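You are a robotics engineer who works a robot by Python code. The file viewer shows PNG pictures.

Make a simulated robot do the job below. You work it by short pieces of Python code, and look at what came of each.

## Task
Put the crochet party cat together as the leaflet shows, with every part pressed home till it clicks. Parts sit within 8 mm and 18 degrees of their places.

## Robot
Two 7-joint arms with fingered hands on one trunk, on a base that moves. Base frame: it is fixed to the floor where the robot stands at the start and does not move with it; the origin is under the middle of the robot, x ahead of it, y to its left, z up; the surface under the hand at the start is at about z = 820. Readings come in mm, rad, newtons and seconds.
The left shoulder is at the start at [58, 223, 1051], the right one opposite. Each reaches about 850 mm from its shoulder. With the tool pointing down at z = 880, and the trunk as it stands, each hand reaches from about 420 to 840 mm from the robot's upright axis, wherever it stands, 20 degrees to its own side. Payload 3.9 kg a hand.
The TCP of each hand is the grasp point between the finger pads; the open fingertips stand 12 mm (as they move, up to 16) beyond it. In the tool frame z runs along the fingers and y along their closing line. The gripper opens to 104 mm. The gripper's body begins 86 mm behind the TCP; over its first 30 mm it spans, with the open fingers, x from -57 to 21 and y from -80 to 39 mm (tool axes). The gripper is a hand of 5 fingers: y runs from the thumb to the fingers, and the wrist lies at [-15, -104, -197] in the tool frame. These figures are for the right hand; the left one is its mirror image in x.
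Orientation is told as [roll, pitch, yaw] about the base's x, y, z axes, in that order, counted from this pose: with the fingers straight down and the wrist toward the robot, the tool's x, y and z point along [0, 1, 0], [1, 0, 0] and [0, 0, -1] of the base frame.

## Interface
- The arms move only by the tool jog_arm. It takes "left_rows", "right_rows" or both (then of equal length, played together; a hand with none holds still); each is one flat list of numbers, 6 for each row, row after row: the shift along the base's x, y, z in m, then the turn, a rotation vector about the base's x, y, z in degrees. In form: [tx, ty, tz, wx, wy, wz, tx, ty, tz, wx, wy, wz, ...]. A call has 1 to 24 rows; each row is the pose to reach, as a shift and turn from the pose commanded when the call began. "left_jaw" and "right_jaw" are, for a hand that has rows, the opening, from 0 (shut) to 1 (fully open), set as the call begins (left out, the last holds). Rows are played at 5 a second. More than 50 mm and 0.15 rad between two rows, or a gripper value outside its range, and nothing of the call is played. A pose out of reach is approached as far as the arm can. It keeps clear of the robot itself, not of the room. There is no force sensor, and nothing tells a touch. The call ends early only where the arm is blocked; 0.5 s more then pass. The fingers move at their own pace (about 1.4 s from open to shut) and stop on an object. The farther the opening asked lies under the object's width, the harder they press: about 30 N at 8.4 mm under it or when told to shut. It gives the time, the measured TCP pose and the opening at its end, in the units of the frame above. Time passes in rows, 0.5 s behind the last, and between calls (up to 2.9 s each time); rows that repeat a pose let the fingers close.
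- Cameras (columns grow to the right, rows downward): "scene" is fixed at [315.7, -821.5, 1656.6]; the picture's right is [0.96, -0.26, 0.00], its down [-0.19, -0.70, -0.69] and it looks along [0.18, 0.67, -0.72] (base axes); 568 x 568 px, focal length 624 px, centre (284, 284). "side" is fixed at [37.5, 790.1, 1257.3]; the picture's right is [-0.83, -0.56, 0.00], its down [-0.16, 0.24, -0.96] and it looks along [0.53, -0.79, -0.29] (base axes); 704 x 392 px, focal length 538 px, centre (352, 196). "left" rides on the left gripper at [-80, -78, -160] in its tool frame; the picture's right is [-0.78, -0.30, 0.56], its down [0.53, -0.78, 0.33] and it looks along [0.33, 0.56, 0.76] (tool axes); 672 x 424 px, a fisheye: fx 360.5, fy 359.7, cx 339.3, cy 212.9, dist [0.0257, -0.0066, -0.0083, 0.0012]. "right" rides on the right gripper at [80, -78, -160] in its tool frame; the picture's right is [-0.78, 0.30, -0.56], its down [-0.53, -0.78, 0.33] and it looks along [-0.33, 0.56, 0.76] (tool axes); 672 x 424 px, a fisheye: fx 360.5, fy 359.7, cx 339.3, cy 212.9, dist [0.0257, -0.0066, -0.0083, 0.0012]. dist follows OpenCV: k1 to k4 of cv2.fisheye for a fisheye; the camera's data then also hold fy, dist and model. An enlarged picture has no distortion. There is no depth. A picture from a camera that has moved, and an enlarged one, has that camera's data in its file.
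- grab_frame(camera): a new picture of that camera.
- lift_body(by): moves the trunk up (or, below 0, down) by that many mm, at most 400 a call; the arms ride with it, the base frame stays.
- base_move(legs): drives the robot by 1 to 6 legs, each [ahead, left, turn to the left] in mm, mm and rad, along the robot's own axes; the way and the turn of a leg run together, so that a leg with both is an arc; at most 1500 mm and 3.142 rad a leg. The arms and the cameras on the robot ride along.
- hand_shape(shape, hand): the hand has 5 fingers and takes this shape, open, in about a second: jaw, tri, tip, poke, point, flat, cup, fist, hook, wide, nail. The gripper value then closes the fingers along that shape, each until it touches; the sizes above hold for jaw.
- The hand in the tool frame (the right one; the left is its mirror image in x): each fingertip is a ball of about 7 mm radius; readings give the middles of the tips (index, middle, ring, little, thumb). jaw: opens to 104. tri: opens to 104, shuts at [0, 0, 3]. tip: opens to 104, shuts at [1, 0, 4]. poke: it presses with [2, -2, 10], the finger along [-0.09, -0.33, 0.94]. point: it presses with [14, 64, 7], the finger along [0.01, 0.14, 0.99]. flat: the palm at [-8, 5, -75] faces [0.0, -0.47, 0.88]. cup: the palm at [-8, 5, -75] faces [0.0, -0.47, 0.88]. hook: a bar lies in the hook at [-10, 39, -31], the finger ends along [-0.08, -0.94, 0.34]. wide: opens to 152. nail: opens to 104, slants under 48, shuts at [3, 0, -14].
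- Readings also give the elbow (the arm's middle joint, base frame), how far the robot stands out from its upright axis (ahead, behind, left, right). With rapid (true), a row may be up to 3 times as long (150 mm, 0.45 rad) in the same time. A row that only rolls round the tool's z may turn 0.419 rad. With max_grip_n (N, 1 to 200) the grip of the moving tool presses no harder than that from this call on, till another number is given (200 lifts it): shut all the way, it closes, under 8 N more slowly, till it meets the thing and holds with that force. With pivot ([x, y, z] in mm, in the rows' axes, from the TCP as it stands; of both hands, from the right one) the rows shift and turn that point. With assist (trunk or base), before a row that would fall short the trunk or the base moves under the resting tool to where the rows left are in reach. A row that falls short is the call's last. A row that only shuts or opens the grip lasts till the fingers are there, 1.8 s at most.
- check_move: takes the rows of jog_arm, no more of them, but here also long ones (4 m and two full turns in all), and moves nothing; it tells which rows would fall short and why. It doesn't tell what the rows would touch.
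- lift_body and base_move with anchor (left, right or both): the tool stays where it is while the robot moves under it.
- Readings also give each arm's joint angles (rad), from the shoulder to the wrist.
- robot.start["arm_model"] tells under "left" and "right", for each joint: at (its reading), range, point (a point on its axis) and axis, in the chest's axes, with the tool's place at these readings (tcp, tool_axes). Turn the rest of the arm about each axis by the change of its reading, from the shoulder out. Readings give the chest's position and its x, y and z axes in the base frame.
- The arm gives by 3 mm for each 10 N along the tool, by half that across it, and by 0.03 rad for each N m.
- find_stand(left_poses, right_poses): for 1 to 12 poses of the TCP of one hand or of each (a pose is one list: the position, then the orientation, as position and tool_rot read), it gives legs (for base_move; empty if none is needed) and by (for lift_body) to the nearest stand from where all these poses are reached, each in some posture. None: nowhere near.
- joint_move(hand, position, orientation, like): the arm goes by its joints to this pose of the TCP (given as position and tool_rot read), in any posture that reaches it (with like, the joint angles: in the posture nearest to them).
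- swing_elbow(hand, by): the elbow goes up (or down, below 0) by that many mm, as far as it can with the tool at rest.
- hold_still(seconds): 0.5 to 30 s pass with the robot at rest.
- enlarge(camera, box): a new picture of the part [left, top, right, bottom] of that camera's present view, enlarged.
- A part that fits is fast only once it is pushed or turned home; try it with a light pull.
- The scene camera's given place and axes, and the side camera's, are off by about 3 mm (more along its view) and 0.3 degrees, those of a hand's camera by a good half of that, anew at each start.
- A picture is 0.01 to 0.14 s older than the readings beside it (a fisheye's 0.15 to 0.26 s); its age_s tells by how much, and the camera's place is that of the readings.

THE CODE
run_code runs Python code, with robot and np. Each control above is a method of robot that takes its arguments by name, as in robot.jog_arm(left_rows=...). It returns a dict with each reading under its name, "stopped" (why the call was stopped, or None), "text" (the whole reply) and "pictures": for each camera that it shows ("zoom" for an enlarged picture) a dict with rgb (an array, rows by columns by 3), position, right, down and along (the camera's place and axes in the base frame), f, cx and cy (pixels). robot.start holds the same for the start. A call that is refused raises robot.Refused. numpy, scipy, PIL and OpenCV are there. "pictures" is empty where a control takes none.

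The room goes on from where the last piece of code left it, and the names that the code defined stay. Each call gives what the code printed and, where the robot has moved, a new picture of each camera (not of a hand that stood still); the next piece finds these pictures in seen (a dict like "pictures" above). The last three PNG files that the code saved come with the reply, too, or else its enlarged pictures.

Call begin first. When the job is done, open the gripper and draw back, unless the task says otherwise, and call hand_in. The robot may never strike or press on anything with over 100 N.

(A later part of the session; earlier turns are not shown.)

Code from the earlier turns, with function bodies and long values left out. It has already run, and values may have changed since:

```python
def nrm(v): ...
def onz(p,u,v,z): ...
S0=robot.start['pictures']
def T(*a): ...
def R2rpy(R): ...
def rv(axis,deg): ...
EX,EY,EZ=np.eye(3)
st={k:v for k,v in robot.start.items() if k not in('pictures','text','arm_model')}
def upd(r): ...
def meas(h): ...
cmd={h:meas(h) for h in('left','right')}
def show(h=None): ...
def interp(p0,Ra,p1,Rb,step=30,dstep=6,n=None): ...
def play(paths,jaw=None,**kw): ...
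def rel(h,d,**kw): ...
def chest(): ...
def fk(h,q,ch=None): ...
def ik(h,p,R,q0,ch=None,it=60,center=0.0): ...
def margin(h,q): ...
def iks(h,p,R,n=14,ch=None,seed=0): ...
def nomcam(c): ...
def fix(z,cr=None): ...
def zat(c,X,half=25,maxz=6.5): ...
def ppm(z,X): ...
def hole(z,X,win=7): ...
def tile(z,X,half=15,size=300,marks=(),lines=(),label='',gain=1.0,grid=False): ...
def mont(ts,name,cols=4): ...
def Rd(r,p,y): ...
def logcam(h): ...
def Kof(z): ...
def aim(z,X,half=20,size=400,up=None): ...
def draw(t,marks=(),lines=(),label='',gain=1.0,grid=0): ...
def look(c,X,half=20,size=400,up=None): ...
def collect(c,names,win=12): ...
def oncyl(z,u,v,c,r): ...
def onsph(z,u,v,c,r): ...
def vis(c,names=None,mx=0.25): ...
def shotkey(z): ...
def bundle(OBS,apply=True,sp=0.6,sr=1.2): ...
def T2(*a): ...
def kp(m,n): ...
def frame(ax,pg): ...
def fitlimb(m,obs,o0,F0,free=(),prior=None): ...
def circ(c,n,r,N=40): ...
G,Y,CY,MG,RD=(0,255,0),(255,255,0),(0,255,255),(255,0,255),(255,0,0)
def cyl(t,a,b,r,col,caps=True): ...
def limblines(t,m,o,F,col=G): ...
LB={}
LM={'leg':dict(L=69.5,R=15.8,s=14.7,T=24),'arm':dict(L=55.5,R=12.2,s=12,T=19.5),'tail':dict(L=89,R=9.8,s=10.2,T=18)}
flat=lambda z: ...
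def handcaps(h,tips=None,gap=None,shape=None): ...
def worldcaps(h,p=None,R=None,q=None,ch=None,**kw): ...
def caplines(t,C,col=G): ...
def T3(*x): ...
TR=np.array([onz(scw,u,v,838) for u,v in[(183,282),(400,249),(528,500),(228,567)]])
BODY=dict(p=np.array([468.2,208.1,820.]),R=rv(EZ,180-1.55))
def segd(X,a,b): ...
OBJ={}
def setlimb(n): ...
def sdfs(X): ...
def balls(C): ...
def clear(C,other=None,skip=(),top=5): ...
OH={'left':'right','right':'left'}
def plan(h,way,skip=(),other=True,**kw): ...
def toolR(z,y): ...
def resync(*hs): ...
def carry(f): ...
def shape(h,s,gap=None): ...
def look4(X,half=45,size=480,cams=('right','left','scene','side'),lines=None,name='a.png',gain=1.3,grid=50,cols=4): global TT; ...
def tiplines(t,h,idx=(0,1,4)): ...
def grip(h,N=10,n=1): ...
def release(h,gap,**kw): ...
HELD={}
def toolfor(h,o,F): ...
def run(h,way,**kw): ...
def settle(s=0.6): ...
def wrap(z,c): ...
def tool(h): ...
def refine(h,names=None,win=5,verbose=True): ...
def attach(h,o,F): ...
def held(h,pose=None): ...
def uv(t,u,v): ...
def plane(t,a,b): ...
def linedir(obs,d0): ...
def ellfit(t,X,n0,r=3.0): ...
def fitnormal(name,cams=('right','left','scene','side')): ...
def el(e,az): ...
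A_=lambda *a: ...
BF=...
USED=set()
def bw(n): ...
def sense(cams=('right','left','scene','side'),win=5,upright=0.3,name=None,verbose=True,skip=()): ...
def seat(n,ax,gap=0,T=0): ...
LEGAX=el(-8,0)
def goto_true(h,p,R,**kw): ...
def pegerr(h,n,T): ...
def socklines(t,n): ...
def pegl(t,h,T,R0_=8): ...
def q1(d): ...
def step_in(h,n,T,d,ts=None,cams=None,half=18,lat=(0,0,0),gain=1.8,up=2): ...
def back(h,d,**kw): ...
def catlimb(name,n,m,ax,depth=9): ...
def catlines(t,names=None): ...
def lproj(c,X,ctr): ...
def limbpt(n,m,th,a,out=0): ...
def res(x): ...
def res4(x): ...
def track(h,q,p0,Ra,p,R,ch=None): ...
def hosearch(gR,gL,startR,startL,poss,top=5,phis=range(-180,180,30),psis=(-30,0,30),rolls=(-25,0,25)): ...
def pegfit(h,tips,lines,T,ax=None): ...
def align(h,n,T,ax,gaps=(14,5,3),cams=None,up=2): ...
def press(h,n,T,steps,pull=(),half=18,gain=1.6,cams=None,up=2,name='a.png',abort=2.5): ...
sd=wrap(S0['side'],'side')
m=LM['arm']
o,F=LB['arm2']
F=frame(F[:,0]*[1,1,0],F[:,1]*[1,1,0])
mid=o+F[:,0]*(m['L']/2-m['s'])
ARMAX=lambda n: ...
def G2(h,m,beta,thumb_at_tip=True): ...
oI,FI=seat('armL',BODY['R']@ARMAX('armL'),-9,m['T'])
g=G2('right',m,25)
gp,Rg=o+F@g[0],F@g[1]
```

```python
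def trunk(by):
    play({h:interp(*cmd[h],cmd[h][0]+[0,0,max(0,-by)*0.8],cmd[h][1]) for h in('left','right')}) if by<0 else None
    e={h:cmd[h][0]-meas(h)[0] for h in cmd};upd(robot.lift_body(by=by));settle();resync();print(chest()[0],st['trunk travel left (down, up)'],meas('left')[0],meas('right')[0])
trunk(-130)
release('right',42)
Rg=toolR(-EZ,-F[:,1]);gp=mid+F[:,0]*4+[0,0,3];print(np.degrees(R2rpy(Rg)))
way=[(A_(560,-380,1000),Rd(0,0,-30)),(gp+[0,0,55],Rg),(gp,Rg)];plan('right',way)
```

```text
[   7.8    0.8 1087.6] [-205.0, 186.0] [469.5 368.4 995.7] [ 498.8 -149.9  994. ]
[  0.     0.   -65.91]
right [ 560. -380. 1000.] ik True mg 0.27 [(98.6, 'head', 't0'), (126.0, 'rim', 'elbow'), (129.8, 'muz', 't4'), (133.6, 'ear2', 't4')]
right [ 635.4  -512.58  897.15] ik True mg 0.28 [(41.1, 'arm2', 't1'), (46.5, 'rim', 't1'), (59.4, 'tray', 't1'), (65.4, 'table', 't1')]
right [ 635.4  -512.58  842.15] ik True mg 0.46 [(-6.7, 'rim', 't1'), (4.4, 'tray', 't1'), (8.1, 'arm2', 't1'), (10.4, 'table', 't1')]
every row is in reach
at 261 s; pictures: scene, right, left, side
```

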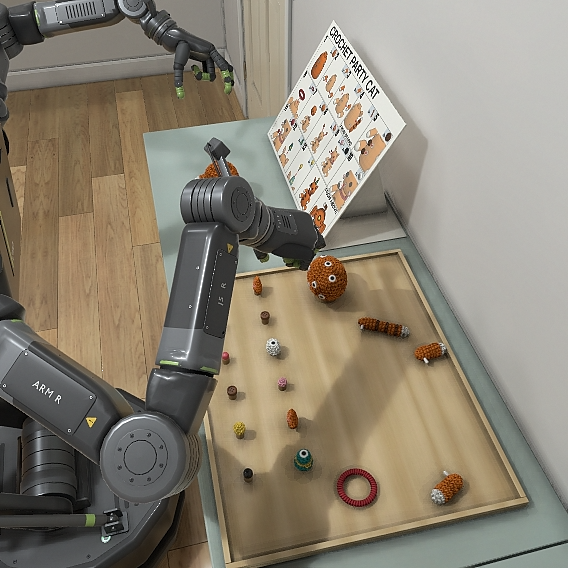

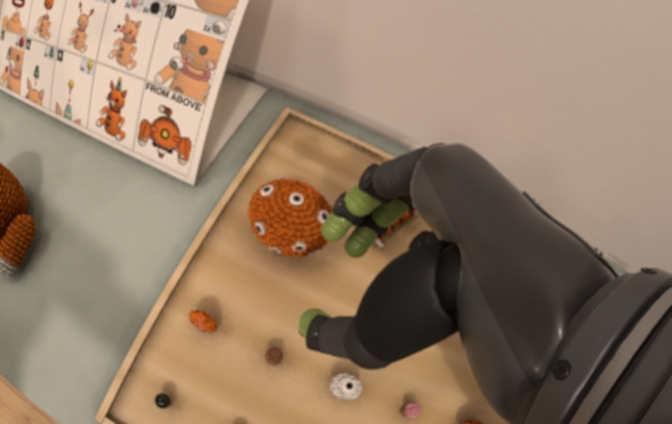

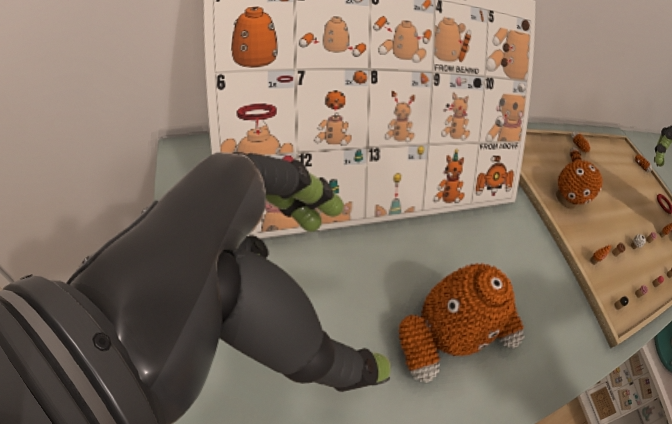

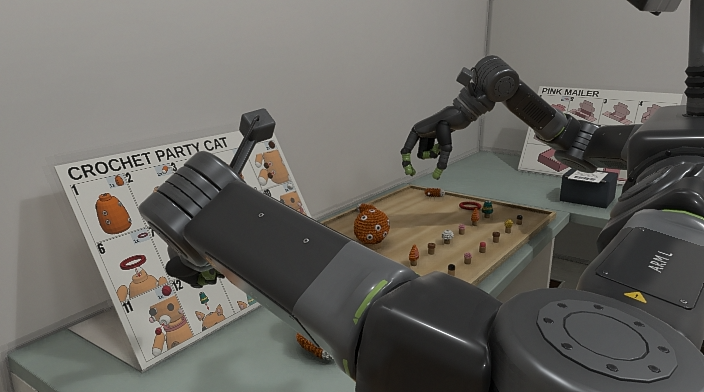

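```python
run('right',way[:2]);settle();show('right');print(st['right_elbow']);refine('right')
def rimlines():
    return [(np.array([TR[i],TR[(i+1)%4]]),Y) for i in range(4)]
def seg(a,b,n=30): return np.linspace(a,b,n)
look4(mid+[5,-10,0],50,500,cams=('right','scene','side'),lines=lambda t:limblines(t,m,o,F)+[(seg(TR[2],TR[3]),Y)]);
```

```text
right p [ 637. -515.  896.] err [ 1.6  -2.42 -1.15] rerr [ 0.07 -0.16  0.37] gap 41.7 q [ 1.45  0.8  -1.02  1.01  0.61 -1.57  1.2 ]
[283.5, -446.5, 1034.4]
at 265 s; pictures: scene, right, side, a.png
```

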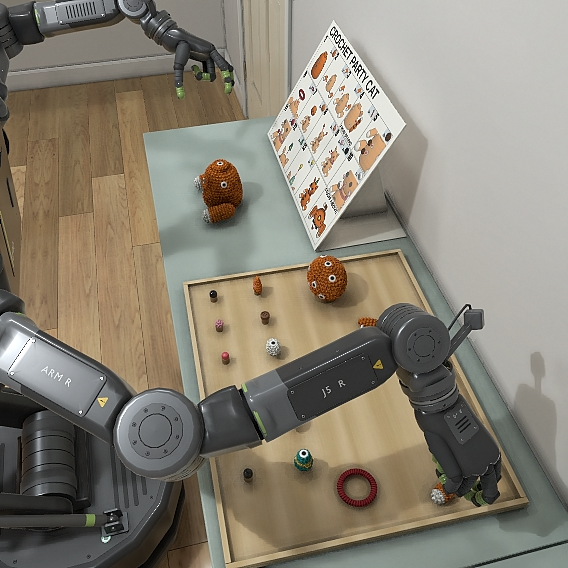

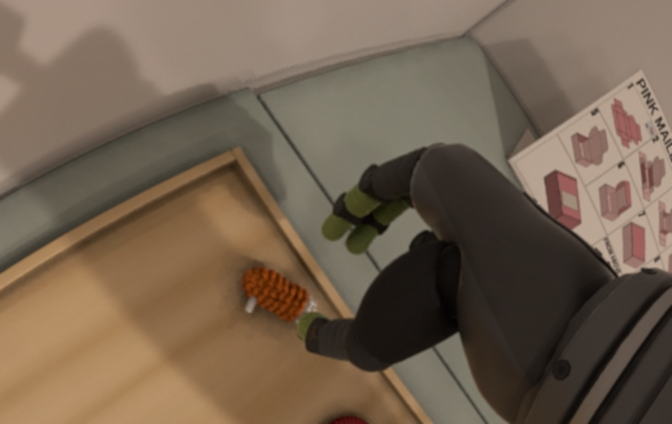

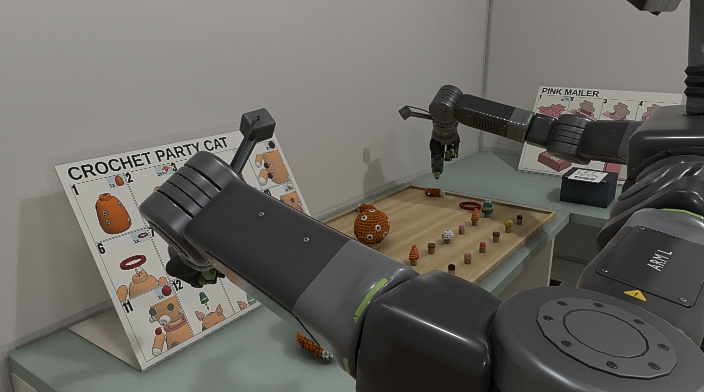

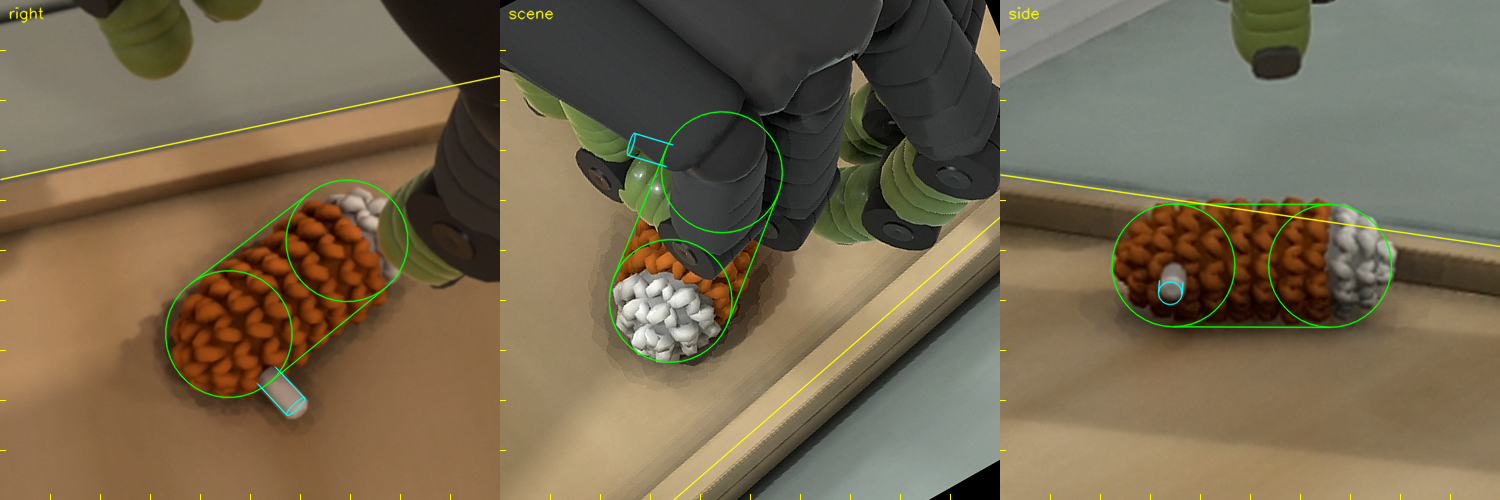

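```python
TR[:,2]=840
shape('right','tip',34)
gp=mid+[0,0,3.3]+F[:,1]*1.0
goto_true('right',gp+[0,0,20],Rg,step=15);settle();refine('right',[]);print(tool('right')[0]-gp,st['right_fingertips'])
goto_true('right',gp,Rg,step=6);settle();show('right');print(clear(worldcaps('right')))
look4(mid+[5,-10,0],40,450,cams=('right','scene','side'),lines=lambda t:tiplines(t,'right',(0,4)));
```

```text
[-0.34  2.15 20.32] [[-0.2, 24.2, 3.9], [-8.3, -4.2, -48.0], [-24.8, -7.2, -54.6], [-35.8, -8.1, -62.1], [-0.7, -25.4, 3.2]]
right p [ 638.3 -509.9  844.1] err [ 1.69 -1.24  0.69] rerr [ 0.14  0.02 -0.02] gap 32.4 q [ 1.35  0.78 -1.01  1.    0.58 -1.5   1.27]
[(1.8, 'rim', 't0'), (3.3, 'arm2', 't0'), (6.7, 'tray', 't0'), (12.7, 'table', 't0'), (73.2, 'ring', 't4')]
at 272 s; pictures: scene, right, side, a.png
```

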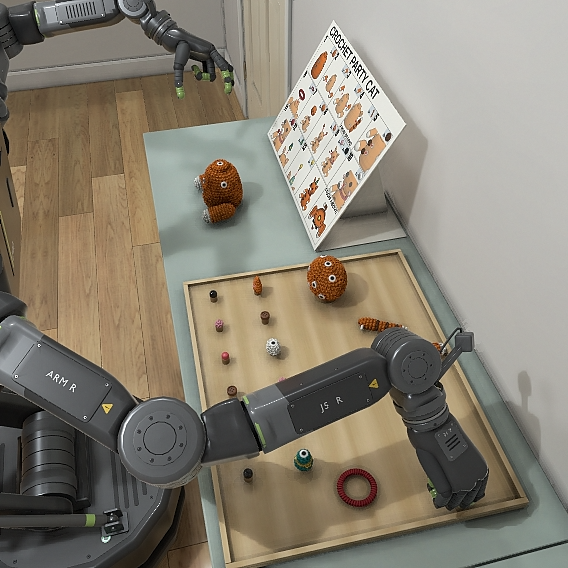

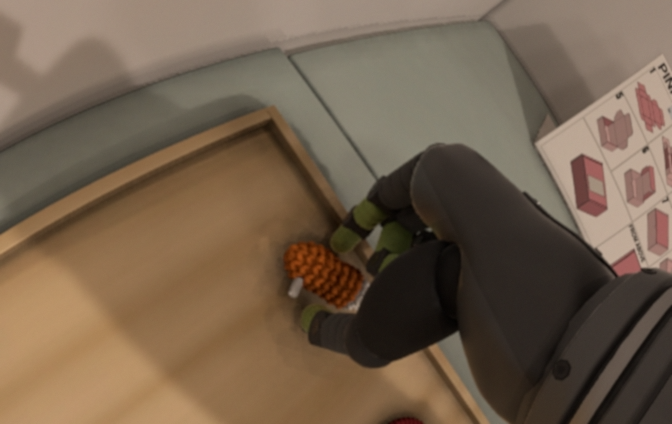

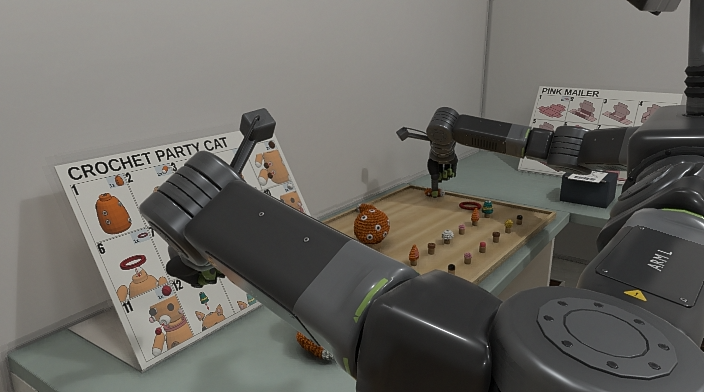

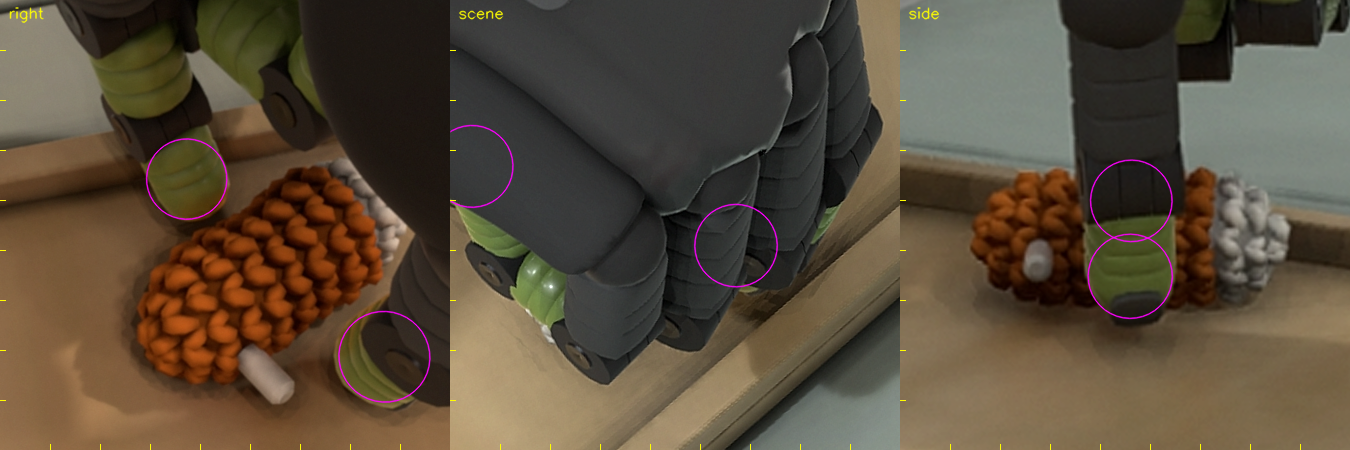

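```python
rel('right',[0,0,-1.5]);grip('right',12);attach('right',o,F);del OBJ['arm2']
rel('right',[0,0,25],step=8);run('right',[(A_(570,-400,960),Rd(0,0,-40))])
trunk(130)
Ft=frame([-1,0,0],[0,1,0]);pt,Rt=toolfor('right',A_(468,75,832),Ft);print(pt,np.degrees(R2rpy(Rt)))
way=[(A_(520,-200,1020),Rd(0,0,-60)),(A_(450,60,960),Rt),(pt+[0,0,50],Rt),(pt,Rt)]
plan('right',way)
look4(held('right')[0]+held('right')[1][:,0]*15,40,450,cams=('right','scene','side'),lines=lambda t:limblines(t,m,*held('right')));
```

```text
right gap 17.8 [[1.1, 13.7, 4.2], [-9.0, -3.3, -53.3], [-24.6, -6.9, -63.5], [-35.9, -7.0, -68.2], [0.8, -18.1, 2.1]]
[ -24.9    1.1 1220.9] [-335.0, 56.0] [ 470.7  368.1 1124.1] [ 571.1 -400.5 1089.6]
[451.    76.43 834.96] [  0.13  -0.13 -90.19]
right [ 520. -200. 1020.] ik True mg 0.00 [(133.3, 'head', 't4'), (158.8, 'muz', 't4'), (167.9, 'btn1', 't4'), (176.4, 'ear1', 't4')]
right [450.  60. 960.] ik True mg 0.00 [(101.7, 'ear1', 't0'), (105.4, 'head', 't0'), (107.0, 'body', 't4'), (110.4, 'cat_legL', 't4')]
right [451.    76.43 884.96] ik True mg 0.01 [(44.0, 'cat_legL', 't4'), (53.3, 'table', 't0'), (61.1, 'body', 'th'), (83.3, 'rim', 'f0')]
right [451.    76.43 834.96] ik False mg 0.00 [(3.3, 'table', 't0'), (24.5, 'cat_legL', 'th'), (43.7, 'body', 'wr'), (61.7, 'rim', 'f0')]
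right hand would fall short: row 4 (row 4: the arm would meet the robot's body; short by 20.0 mm and 0.0 rad; the last pose is in reach with the trunk moved by -100.0 mm; with assist the robot looks for a place from which the rows are in reach)
at 280 s; pictures: scene, right, left, side, a.png
```

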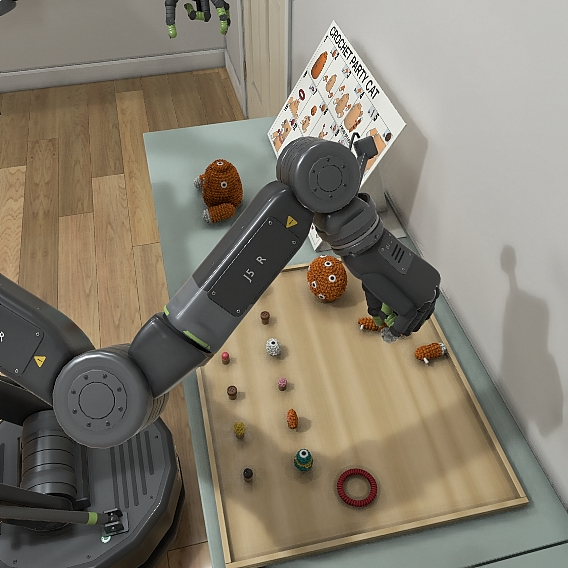

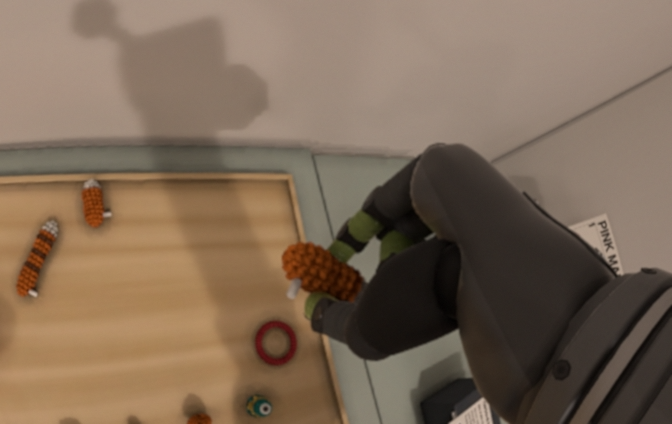

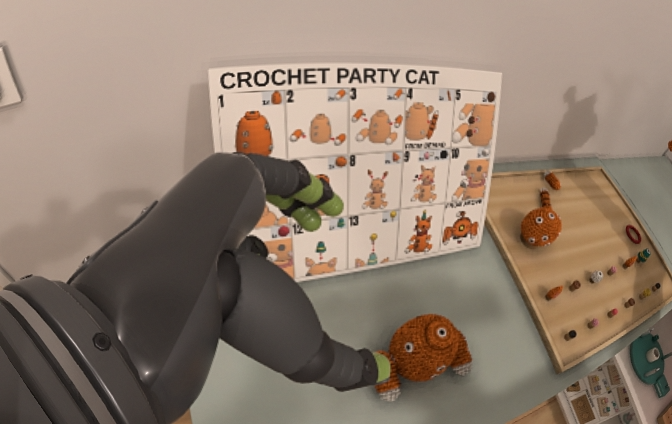

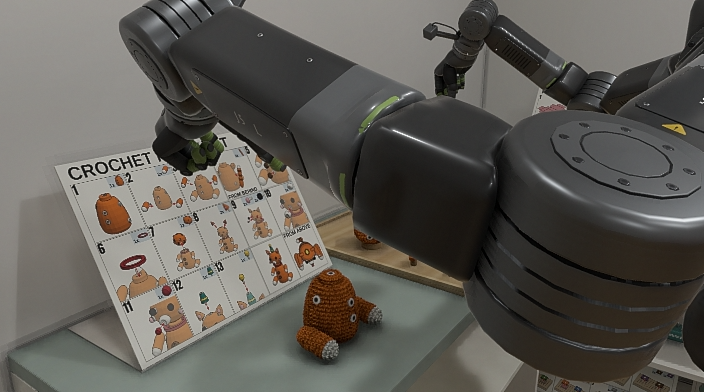

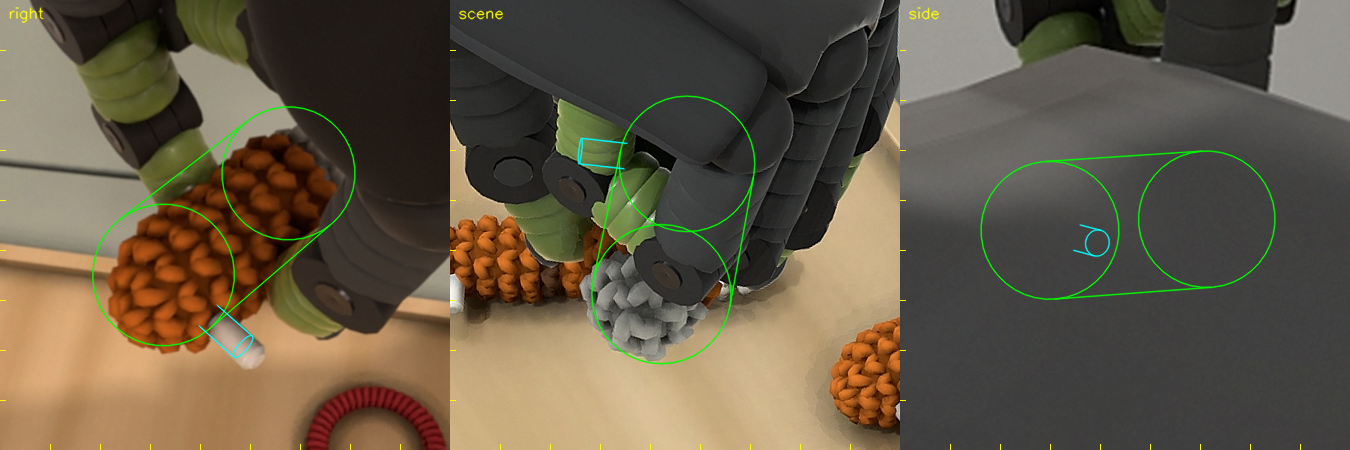

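```python
HELD['right']=(HELD['right'][0]+[0,-3,0],HELD['right'][1])
Ft=frame(el(0,200),el(0,110));pt,Rt=toolfor('right',A_(585,-290,839),Ft)
way=[(pt+[0,0,60],Rt),(pt+[0,0,8],Rt)];plan('right',way+[(pt,Rt)])
run('right',way[:1]);settle();refine('right');goto_true('right',pt+[0,0,8],Rt,step=12);rel('right',[0,0,-8.6],step=3);settle();refine('right');show('right');o,F=held('right');print(o)
release('right',36);rel('right',[0,0,60],step=12);shape('right','tri',72)
LB['arm2']=(o,F);setlimb('arm2')
g=G2('right',m,25);gp,Rg=o+F@g[0],F@g[1];way=[(gp-55*Rg[:,2],Rg),(gp,Rg)];plan('right',way)
run('right',way[:1]);settle();refine('right')
look4(o+F[:,0]*15,40,450,lines=lambda t:limblines(t,m,o,F));
```

```text
right [ 569.55 -297.29  901.97] ik True mg 0.12 [(64.3, 'tray', 't0'), (70.3, 'table', 't0'), (96.8, 'ear2', 'f3'), (98.1, 'chk2', 't4')]
right [ 569.55 -297.29  849.97] ik True mg 0.16 [(12.3, 'tray', 't0'), (18.3, 'table', 't0'), (66.5, 'ear2', 'f3'), (75.8, 'chk2', 'f3')]
right [ 569.55 -297.29  841.97] ik True mg 0.26 [(4.3, 'tray', 't0'), (10.3, 'table', 't0'), (63.7, 'ear2', 'f3'), (70.9, 'chk2', 'f3')]
every row is in reach
right p [ 570.7 -296.6  843.9] err [0.88 0.21 3.45] rerr [-0.09 -0.45 -0.06] gap 15.7 q [ 0.8   0.38 -0.71  1.25  0.07 -1.75  1.59]
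[ 586.48 -289.81  840.78]
right [ 582.13 -317.87  893.62] ik True mg 0.23 [(38.4, 'arm2', 't4'), (53.1, 'tray', 't1'), (59.1, 'table', 't1'), (69.1, 'ear2', 't4')]
right [ 574.53 -295.8   843.82] ik True mg 0.85 [(3.8, 'tray', 't1'), (5.0, 'arm2', 't4'), (9.8, 'table', 't1'), (56.9, 'arm1', 'f1')]
every row is in reach
refine right ['headtop', 'hearL', 'heyeL', 'hchkL'] dx [ 1.33 -0.49  0.57  0.34 -0.25 -0.93] res [0.07 0.08 0.07 0.23]
at 296 s; pictures: scene, right, side, a.png
```

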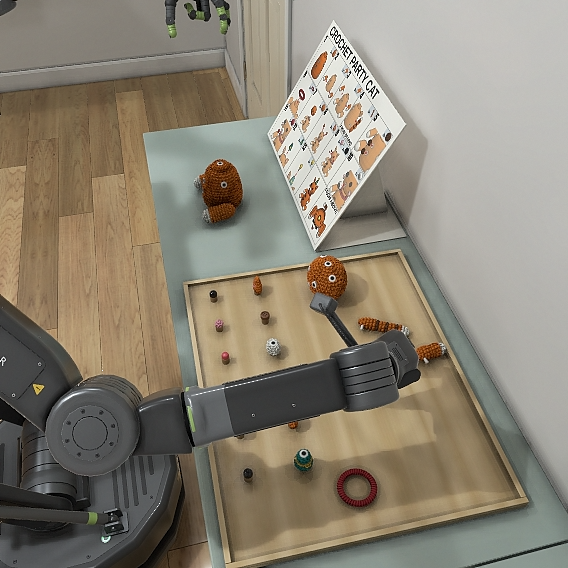

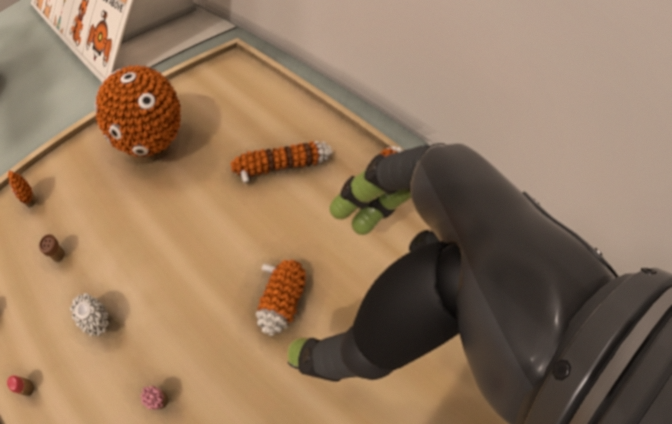

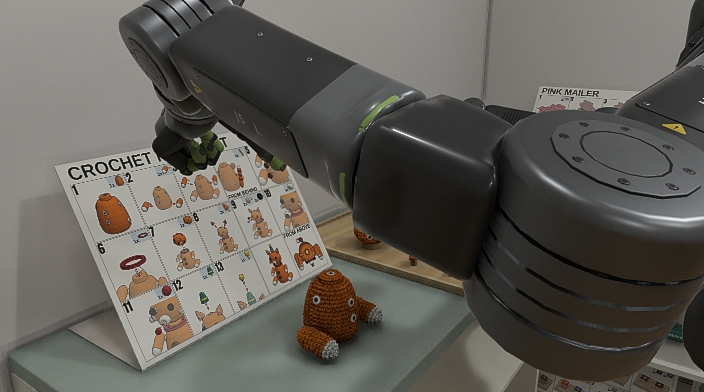

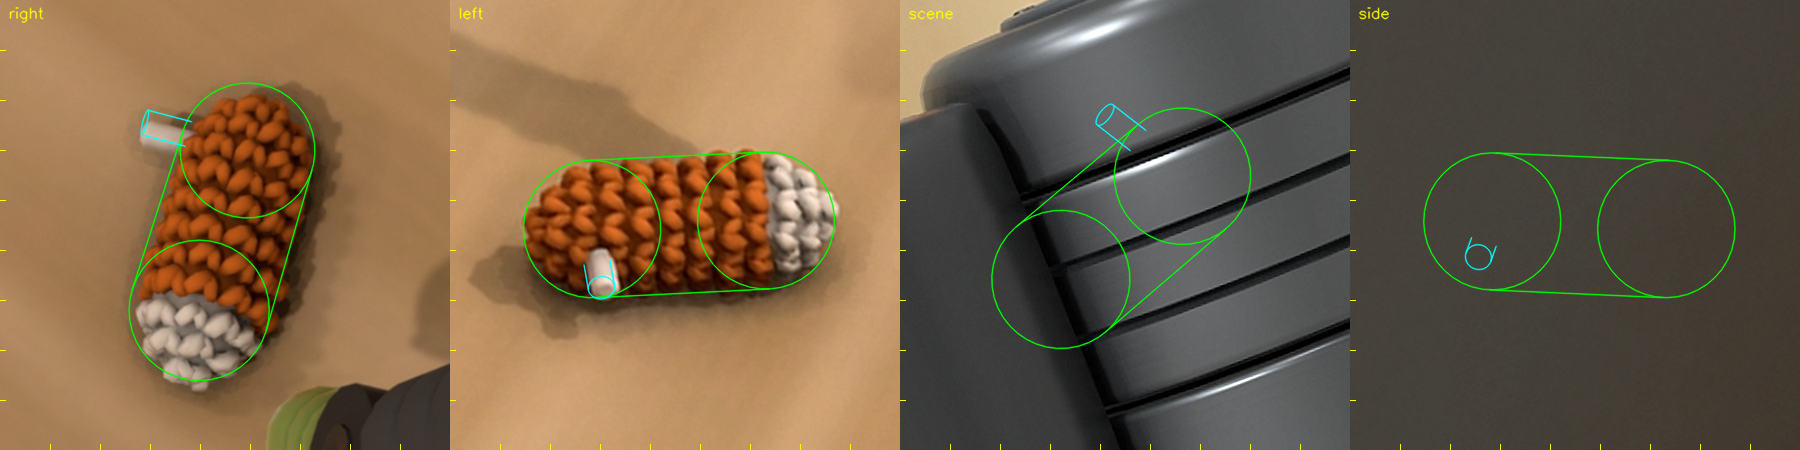

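```python
refine('left');a=TT['right'];b=TT['left']
o,F=fitlimb(m,[(a,'tip',144,133),(a,'A',249,159),(a,'B',203,316),(b,'tip',602,286),(b,'A',594,227),(b,'B',768,216)],o,F,prior=flat(839.3))
gp,Rg=o+F@g[0],F@g[1]
goto_true('right',gp-15*Rg[:,2],Rg,step=12);settle();refine('right');goto_true('right',gp+[0,0,0.3],Rg,step=6);settle();refine('right');print(tool('right')[0]-gp);print(clear(worldcaps('right')))
grip('right',22);settle();refine('right');attach('right',o,F);del OBJ['arm2']
rel('right',[0,0,25],step=8);rel('right',[0,0,60]);settle();refine('right')
look4(held('right')[0]+held('right')[1][:,0]*15,40,450,cams=('right','left'),lines=lambda t:limblines(t,m,*held('right'))+tiplines(t,'right'));
```

```text
refine left ['neck', 'headtop', 'muz', 'hat', 'armR', 'hearR', 'heyeR', 'hchkR'] dx [-0.29  1.37 -0.15  1.44 -0.83 -2.52] res [0.05 0.09 0.04 0.07 0.09 0.02 0.07 0.11]
o [ 586.   -290.66  840.41] ax [-0.93 -0.36  0.  ] pg [-0.36  0.93 -0.  ] maxres 0.82 {}
refine right ['headtop', 'hearL', 'heyeL', 'hchkL'] dx [ 0.36 -0.88  0.76  0.7  -0.1  -0.22] res [0.16 0.1  0.04 0.31]
refine right ['headtop', 'hearL', 'heyeL', 'hchkL'] dx [ 1.14 -0.62  0.84  0.77  0.08 -0.8 ] res [0.09 0.07 0.08 0.24]
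[ 0.68 -0.92  1.36]
[(3.3, 'tray', 't1'), (7.9, 'arm2', 't4'), (9.3, 'table', 't1'), (57.2, 'arm1', 'f1'), (57.2, 'chk2', 't4')]
right gap 42.9 [[9.4, 29.8, 4.2], [-8.6, 27.1, 2.9], [-25.3, -6.8, -61.7], [-36.3, -7.1, -66.9], [-0.1, -31.0, 2.9]]
refine right ['headtop', 'hearL', 'heyeL', 'hchkL'] dx [ 0.72 -1.32  0.03  0.13  0.16 -0.68] res [0.05 0.06 0.11 0.28]
refine right ['headtop', 'muz', 'hearL', 'heyeL', 'hchkL'] dx [ 0.22 -0.13  0.71  0.6   0.31 -1.09] res [0.08 0.09 0.09 0.09 0.05]
at 306 s; pictures: scene, right, side, a.png
```

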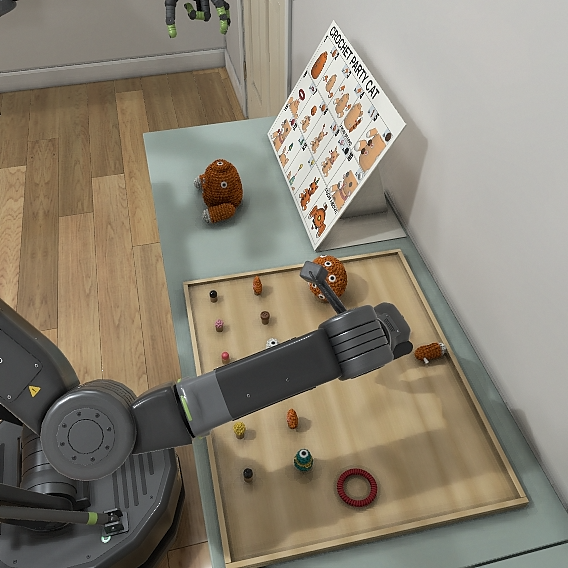

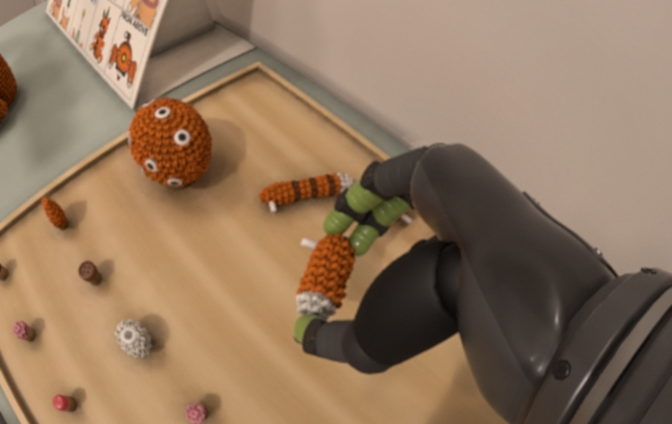

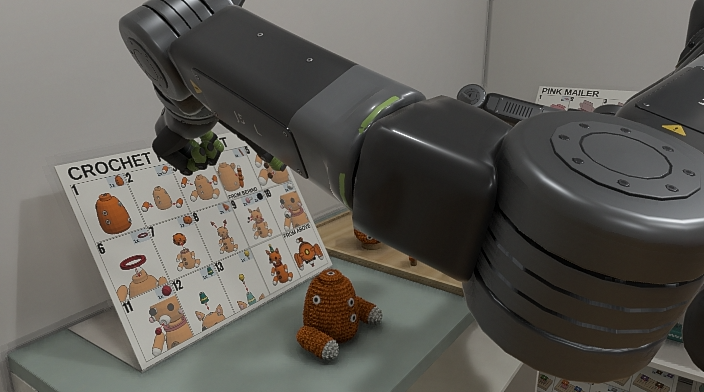

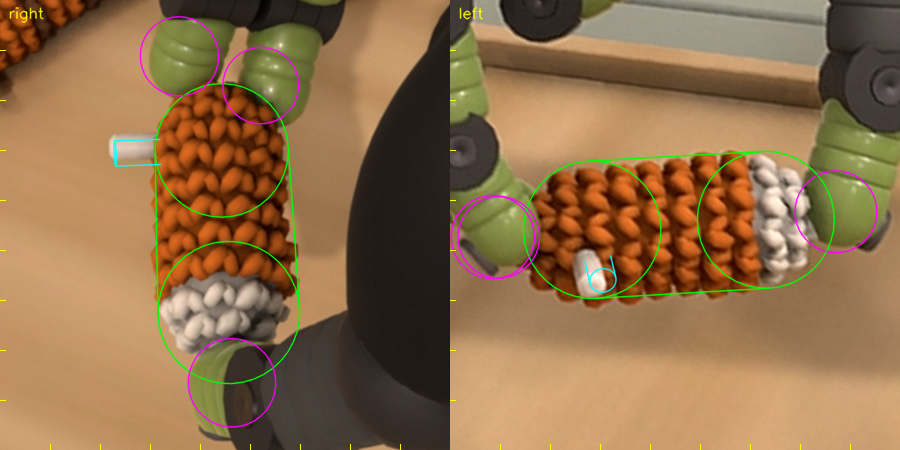

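```python
HELD['right']=(HELD['right'][0]+[0,2,0],HELD['right'][1])
pI,RI=toolfor('right',*seat('armL',BODY['R']@ARMAX('armL'),-9,m['T']))
wayR=[(A_(520,-130,990),Rd(15,-15,10)),(pI+[0,-60,60],RI)];plan('right',wayR+[(pI+bw('armL')[1]*30,RI),(pI,RI)])
shape('left','jaw',104);Rl=Rd(-50,0,0);pl=BODY['p']+[0,0,44]-3*Rl[:,2]
wayL=[(pl-100*Rl[:,2],Rl)];plan('left',wayL+[(pl,Rl)])
run('right',wayR);run('left',wayL);settle();print(st['right_elbow'],st['left_elbow']);sense()
o,F=held('right')
look4(o+F[:,0]*12+F[:,1]*3,36,450,lines=lambda t:limblines(t,m,o,F));TA=TT
look4(o+F[:,1]*14,16,480,name='b.png');
```

```text
right [ 520. -130.  990.] ik True mg 0.53 [(73.3, 'head', 't0'), (94.8, 'tray', 't1'), (97.5, 'muz', 't4'), (98.2, 'chk2', 't4')]
right [450.84  99.01 954.29] ik True mg 0.45 [(78.5, 'head', 't1'), (84.0, 'body', 't0'), (87.7, 'ear1', 't4'), (88.8, 'cat_legL', 't4')]
right [450.35 131.01 905.06] ik True mg 0.39 [(29.7, 'body', 't0'), (30.9, 'cat_legL', 't4'), (60.0, 'table', 't4'), (104.9, 'rim', 'elbow')]
right [450.84 159.01 894.29] ik True mg 0.31 [(0.5, 'body', 't0'), (15.1, 'cat_legL', 't4'), (49.2, 'table', 't4'), (88.8, 'cat_legR', 't0')]
every row is in reach
left [467.22 286.64 930.26] ik True mg 0.79 [(63.4, 'body', 't0'), (71.4, 'cat_legR', 't4'), (82.0, 'table', 't2'), (110.3, 'leaflet', 't2')]
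left [467.22 210.03 865.98] ik True mg 0.81 [(9.9, 'body', 't1'), (17.8, 'table', 't2'), (28.5, 'cat_legR', 'palm'), (43.3, 'cat_legL', 't4')]
every row is in reach
[203.2, -219.2, 951.5] [68.6, 517.4, 1085.7]
seen right:neck right:armL right:btnU right:btnD left:neck left:armR left:btnU +6 static
body [466.99 207.55 820.02] rpy [ -0.02  -0.02 179.01] moved [-0.23 -0.18 -0.03  0.07  0.11 -0.02] {'right': [0.61, -0.39, 1.15], 'left': [-2.11, 1.91, 0.89]}
at 314 s; pictures: scene, right, left, side, z.png, a.png, b.png
```

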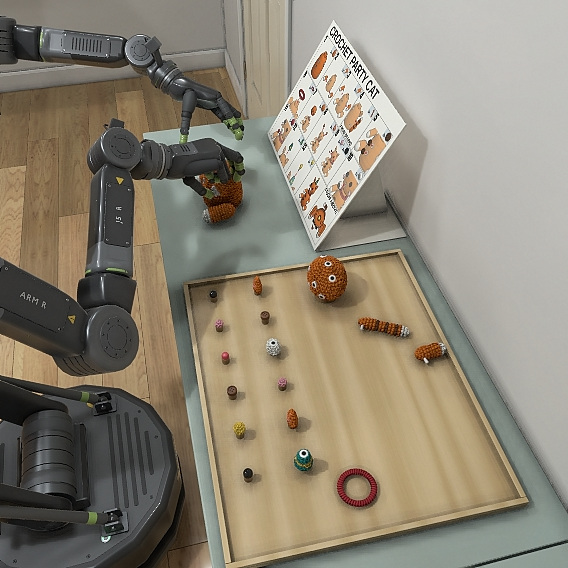

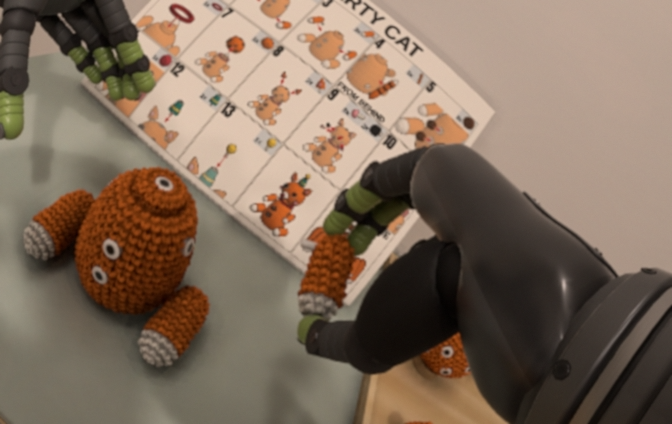

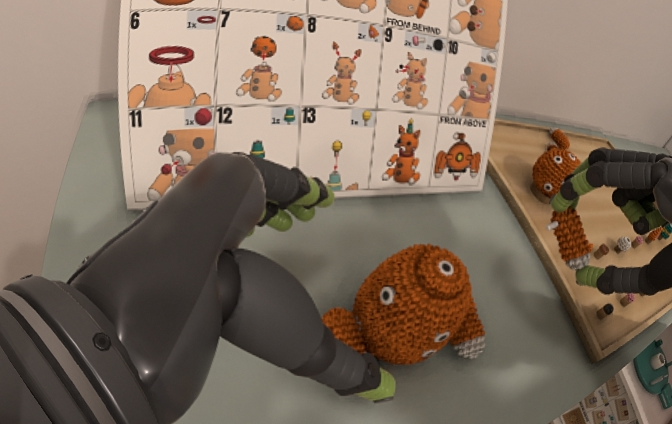

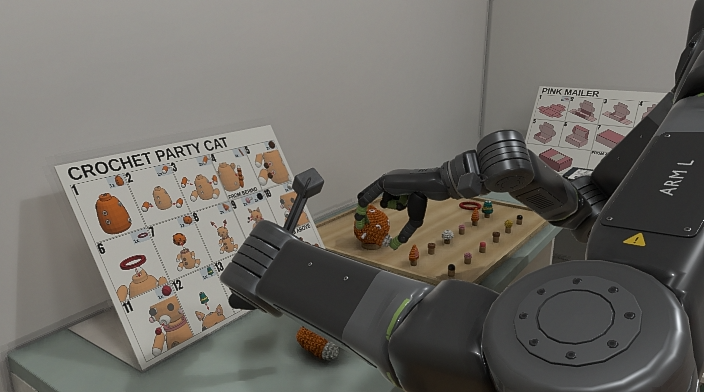

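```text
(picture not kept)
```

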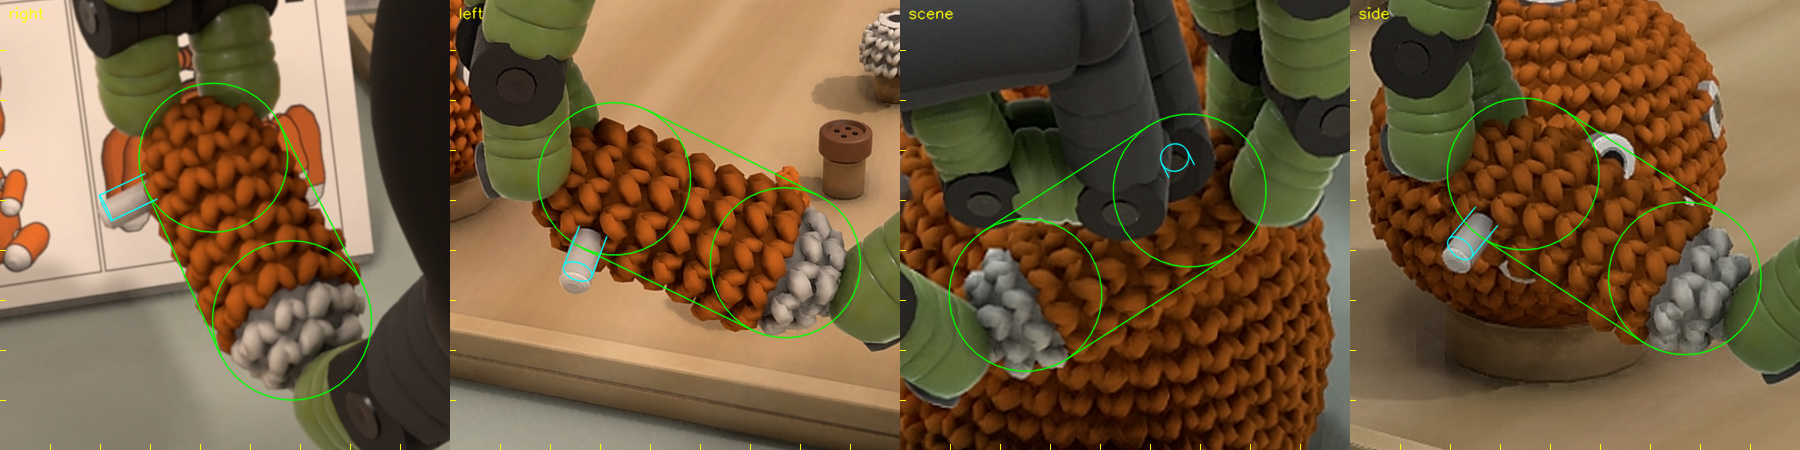

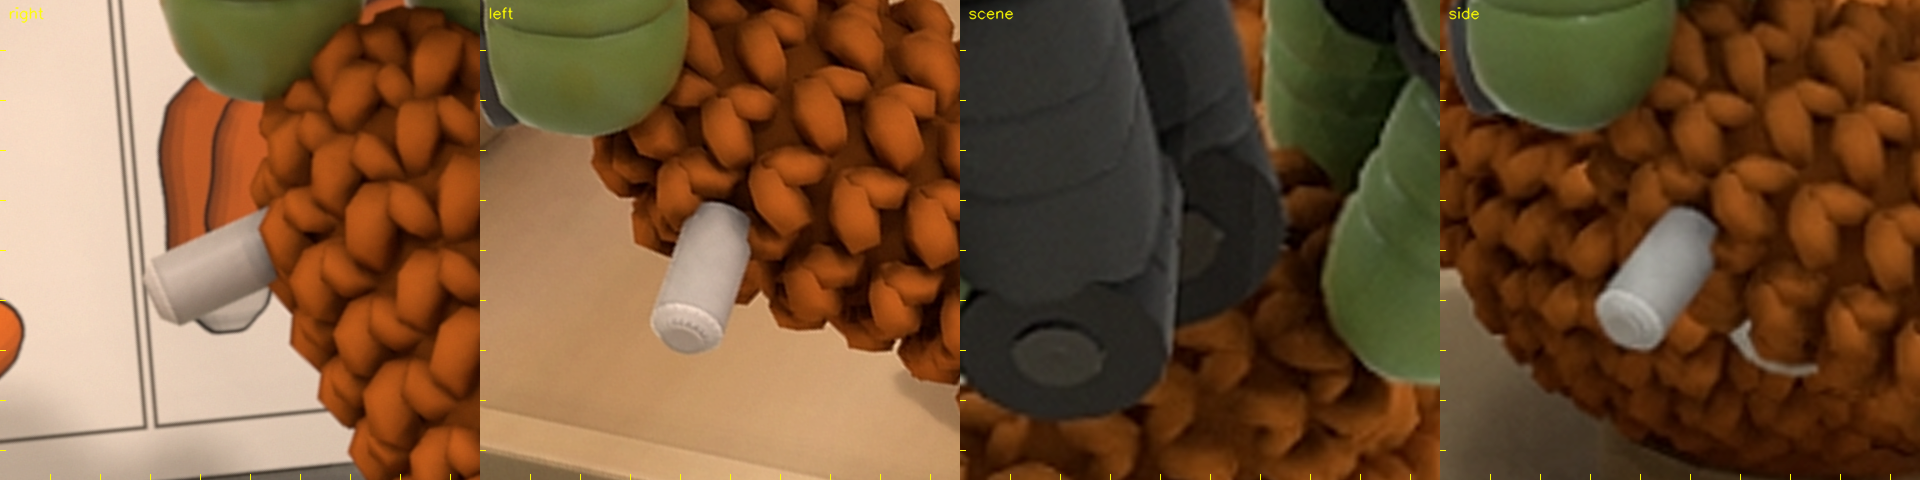

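```python
o2,F2=fitlimb(m,[(TA['right'],'A',214,163),(TA['right'],'B',290,318),(TA['left'],'A',612,190),(TA['left'],'B',783,268),(TA['side'],'A',1522,183),(TA['side'],'B',1683,285),(TT['left'],'tip',684,334),(TT['right'],'tip',152,297)],o,F)
pegfit('right',{'right':(152,297),'left':(684,334),'side':(1622,326)},{'right':((268,245),(160,293)),'left':((712,232),(687,322)),'side':((1685,238),(1628,318))},m['T'],F2[:,0])
upd(robot.swing_elbow(hand='right',by=80));settle()
def holdbody(h,Rh,z=44,N=25,off=(0,0,0)):
    p=BODY['p']+[0,0,z]-3*Rh[:,2]+np.array(off)
    goto_true(h,p-25*Rh[:,2],Rh,step=15);settle();sense(verbose=False,upright=1);goto_true(h,p,Rh,step=10)
    grip(h,6);grip(h,N);settle();sense(upright=2,win=7)
sense(verbose=False);holdbody('left',Rl)
align('right','armL',m['T'],ARMAX('armL'),(25,11,3.5));print(st['right_elbow']);print(clear(worldcaps('right'),worldcaps('left')))
look4(bw('armL')[0]+bw('armL')[1]*5,20,450,lines=lambda t:socklines(t,'armL')+pegl(t,'right',m['T']),gain=1.6);
```

```text
o [467.4  102.93 956.48] ax [-0.89 -0.17 -0.43] pg [ 0.02  0.92 -0.4 ] maxres 0.48 {}
tip [467.84 121.13 948.67] res {'right': np.float64(0.01), 'left': np.float64(0.18), 'side': np.float64(0.17)}
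dir [-0.1   0.95 -0.3 ] res deg [-0.05 -0.04  0.09]
change: tip [ 0.57  0.77 -2.27] dir 7.6 ax.pg 3.5
left gap 76.9 [[-6.0, 45.7, 4.3], [11.0, 47.5, 4.0], [27.0, 43.0, -0.2], [42.9, 43.6, -12.9], [-0.4, -46.3, 2.8]]
left gap 75.4 [[-5.6, 44.3, 4.1], [10.7, 46.7, 3.8], [28.2, 43.6, 0.3], [42.9, 43.6, -12.9], [-1.2, -43.9, 3.1]]
seen right:neck right:armL right:btnU left:neck left:armR left:btnU +3 static
body [469.12 207.58 819.87] rpy [  -0.25   -0.16 -179.37] moved [ 2.07 -0.1  -0.03  0.18  0.13  1.63] {'right': [0.94, -0.47, 1.0], 'left': [-0.85, 1.06, 0.57]}
gap 24.90 lateral [ 1.63 -0.69 -1.79] angle 0.9 ax in body [ 0.87  0.18 -0.45]
gap 11.60 lateral [-1.49  0.38  1.  ] angle 0.5 ax in body [ 0.87  0.17 -0.46]
gap 3.51 lateral [0.86 0.05 0.12] angle 0.0 ax in body [ 0.87  0.17 -0.45]
[265.6, -183.7, 1016.2]
[(12.0, 'body', 't0'), (20.9, 'cat_legL', 't4'), (47.4, 'OTHER', 't4'), (54.8, 'table', 't4'), (100.7, 'cat_legR', 't0')]
at 329 s; pictures: scene, right, left, side, z.png, a.png
```

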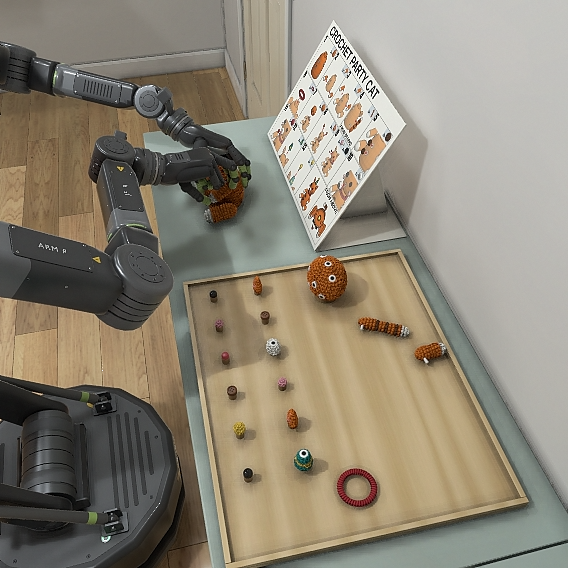

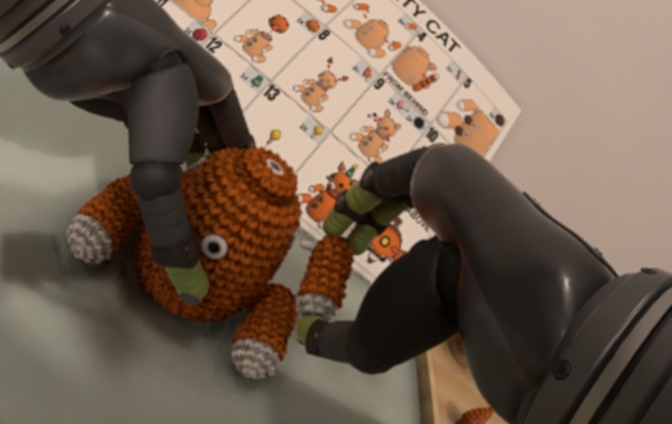

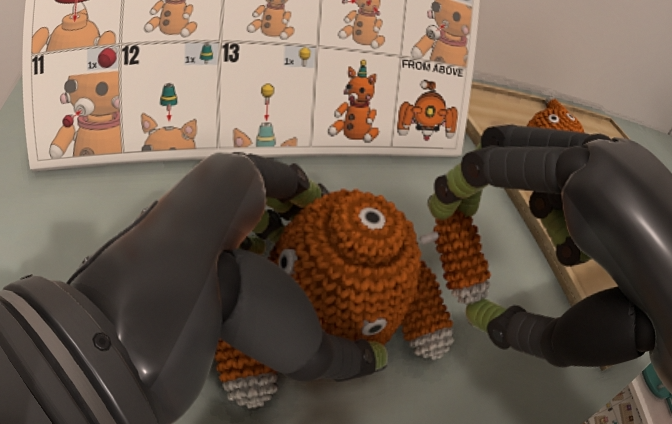

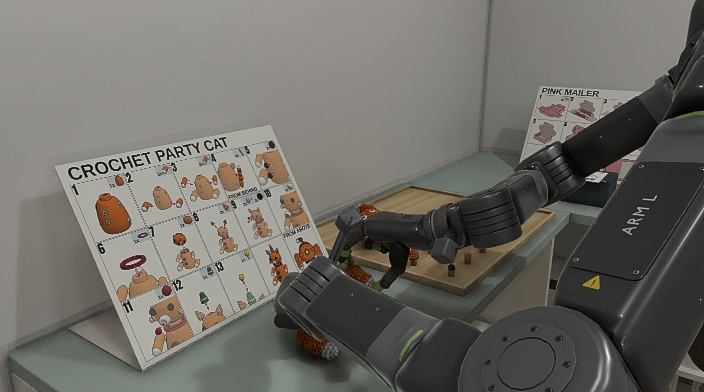

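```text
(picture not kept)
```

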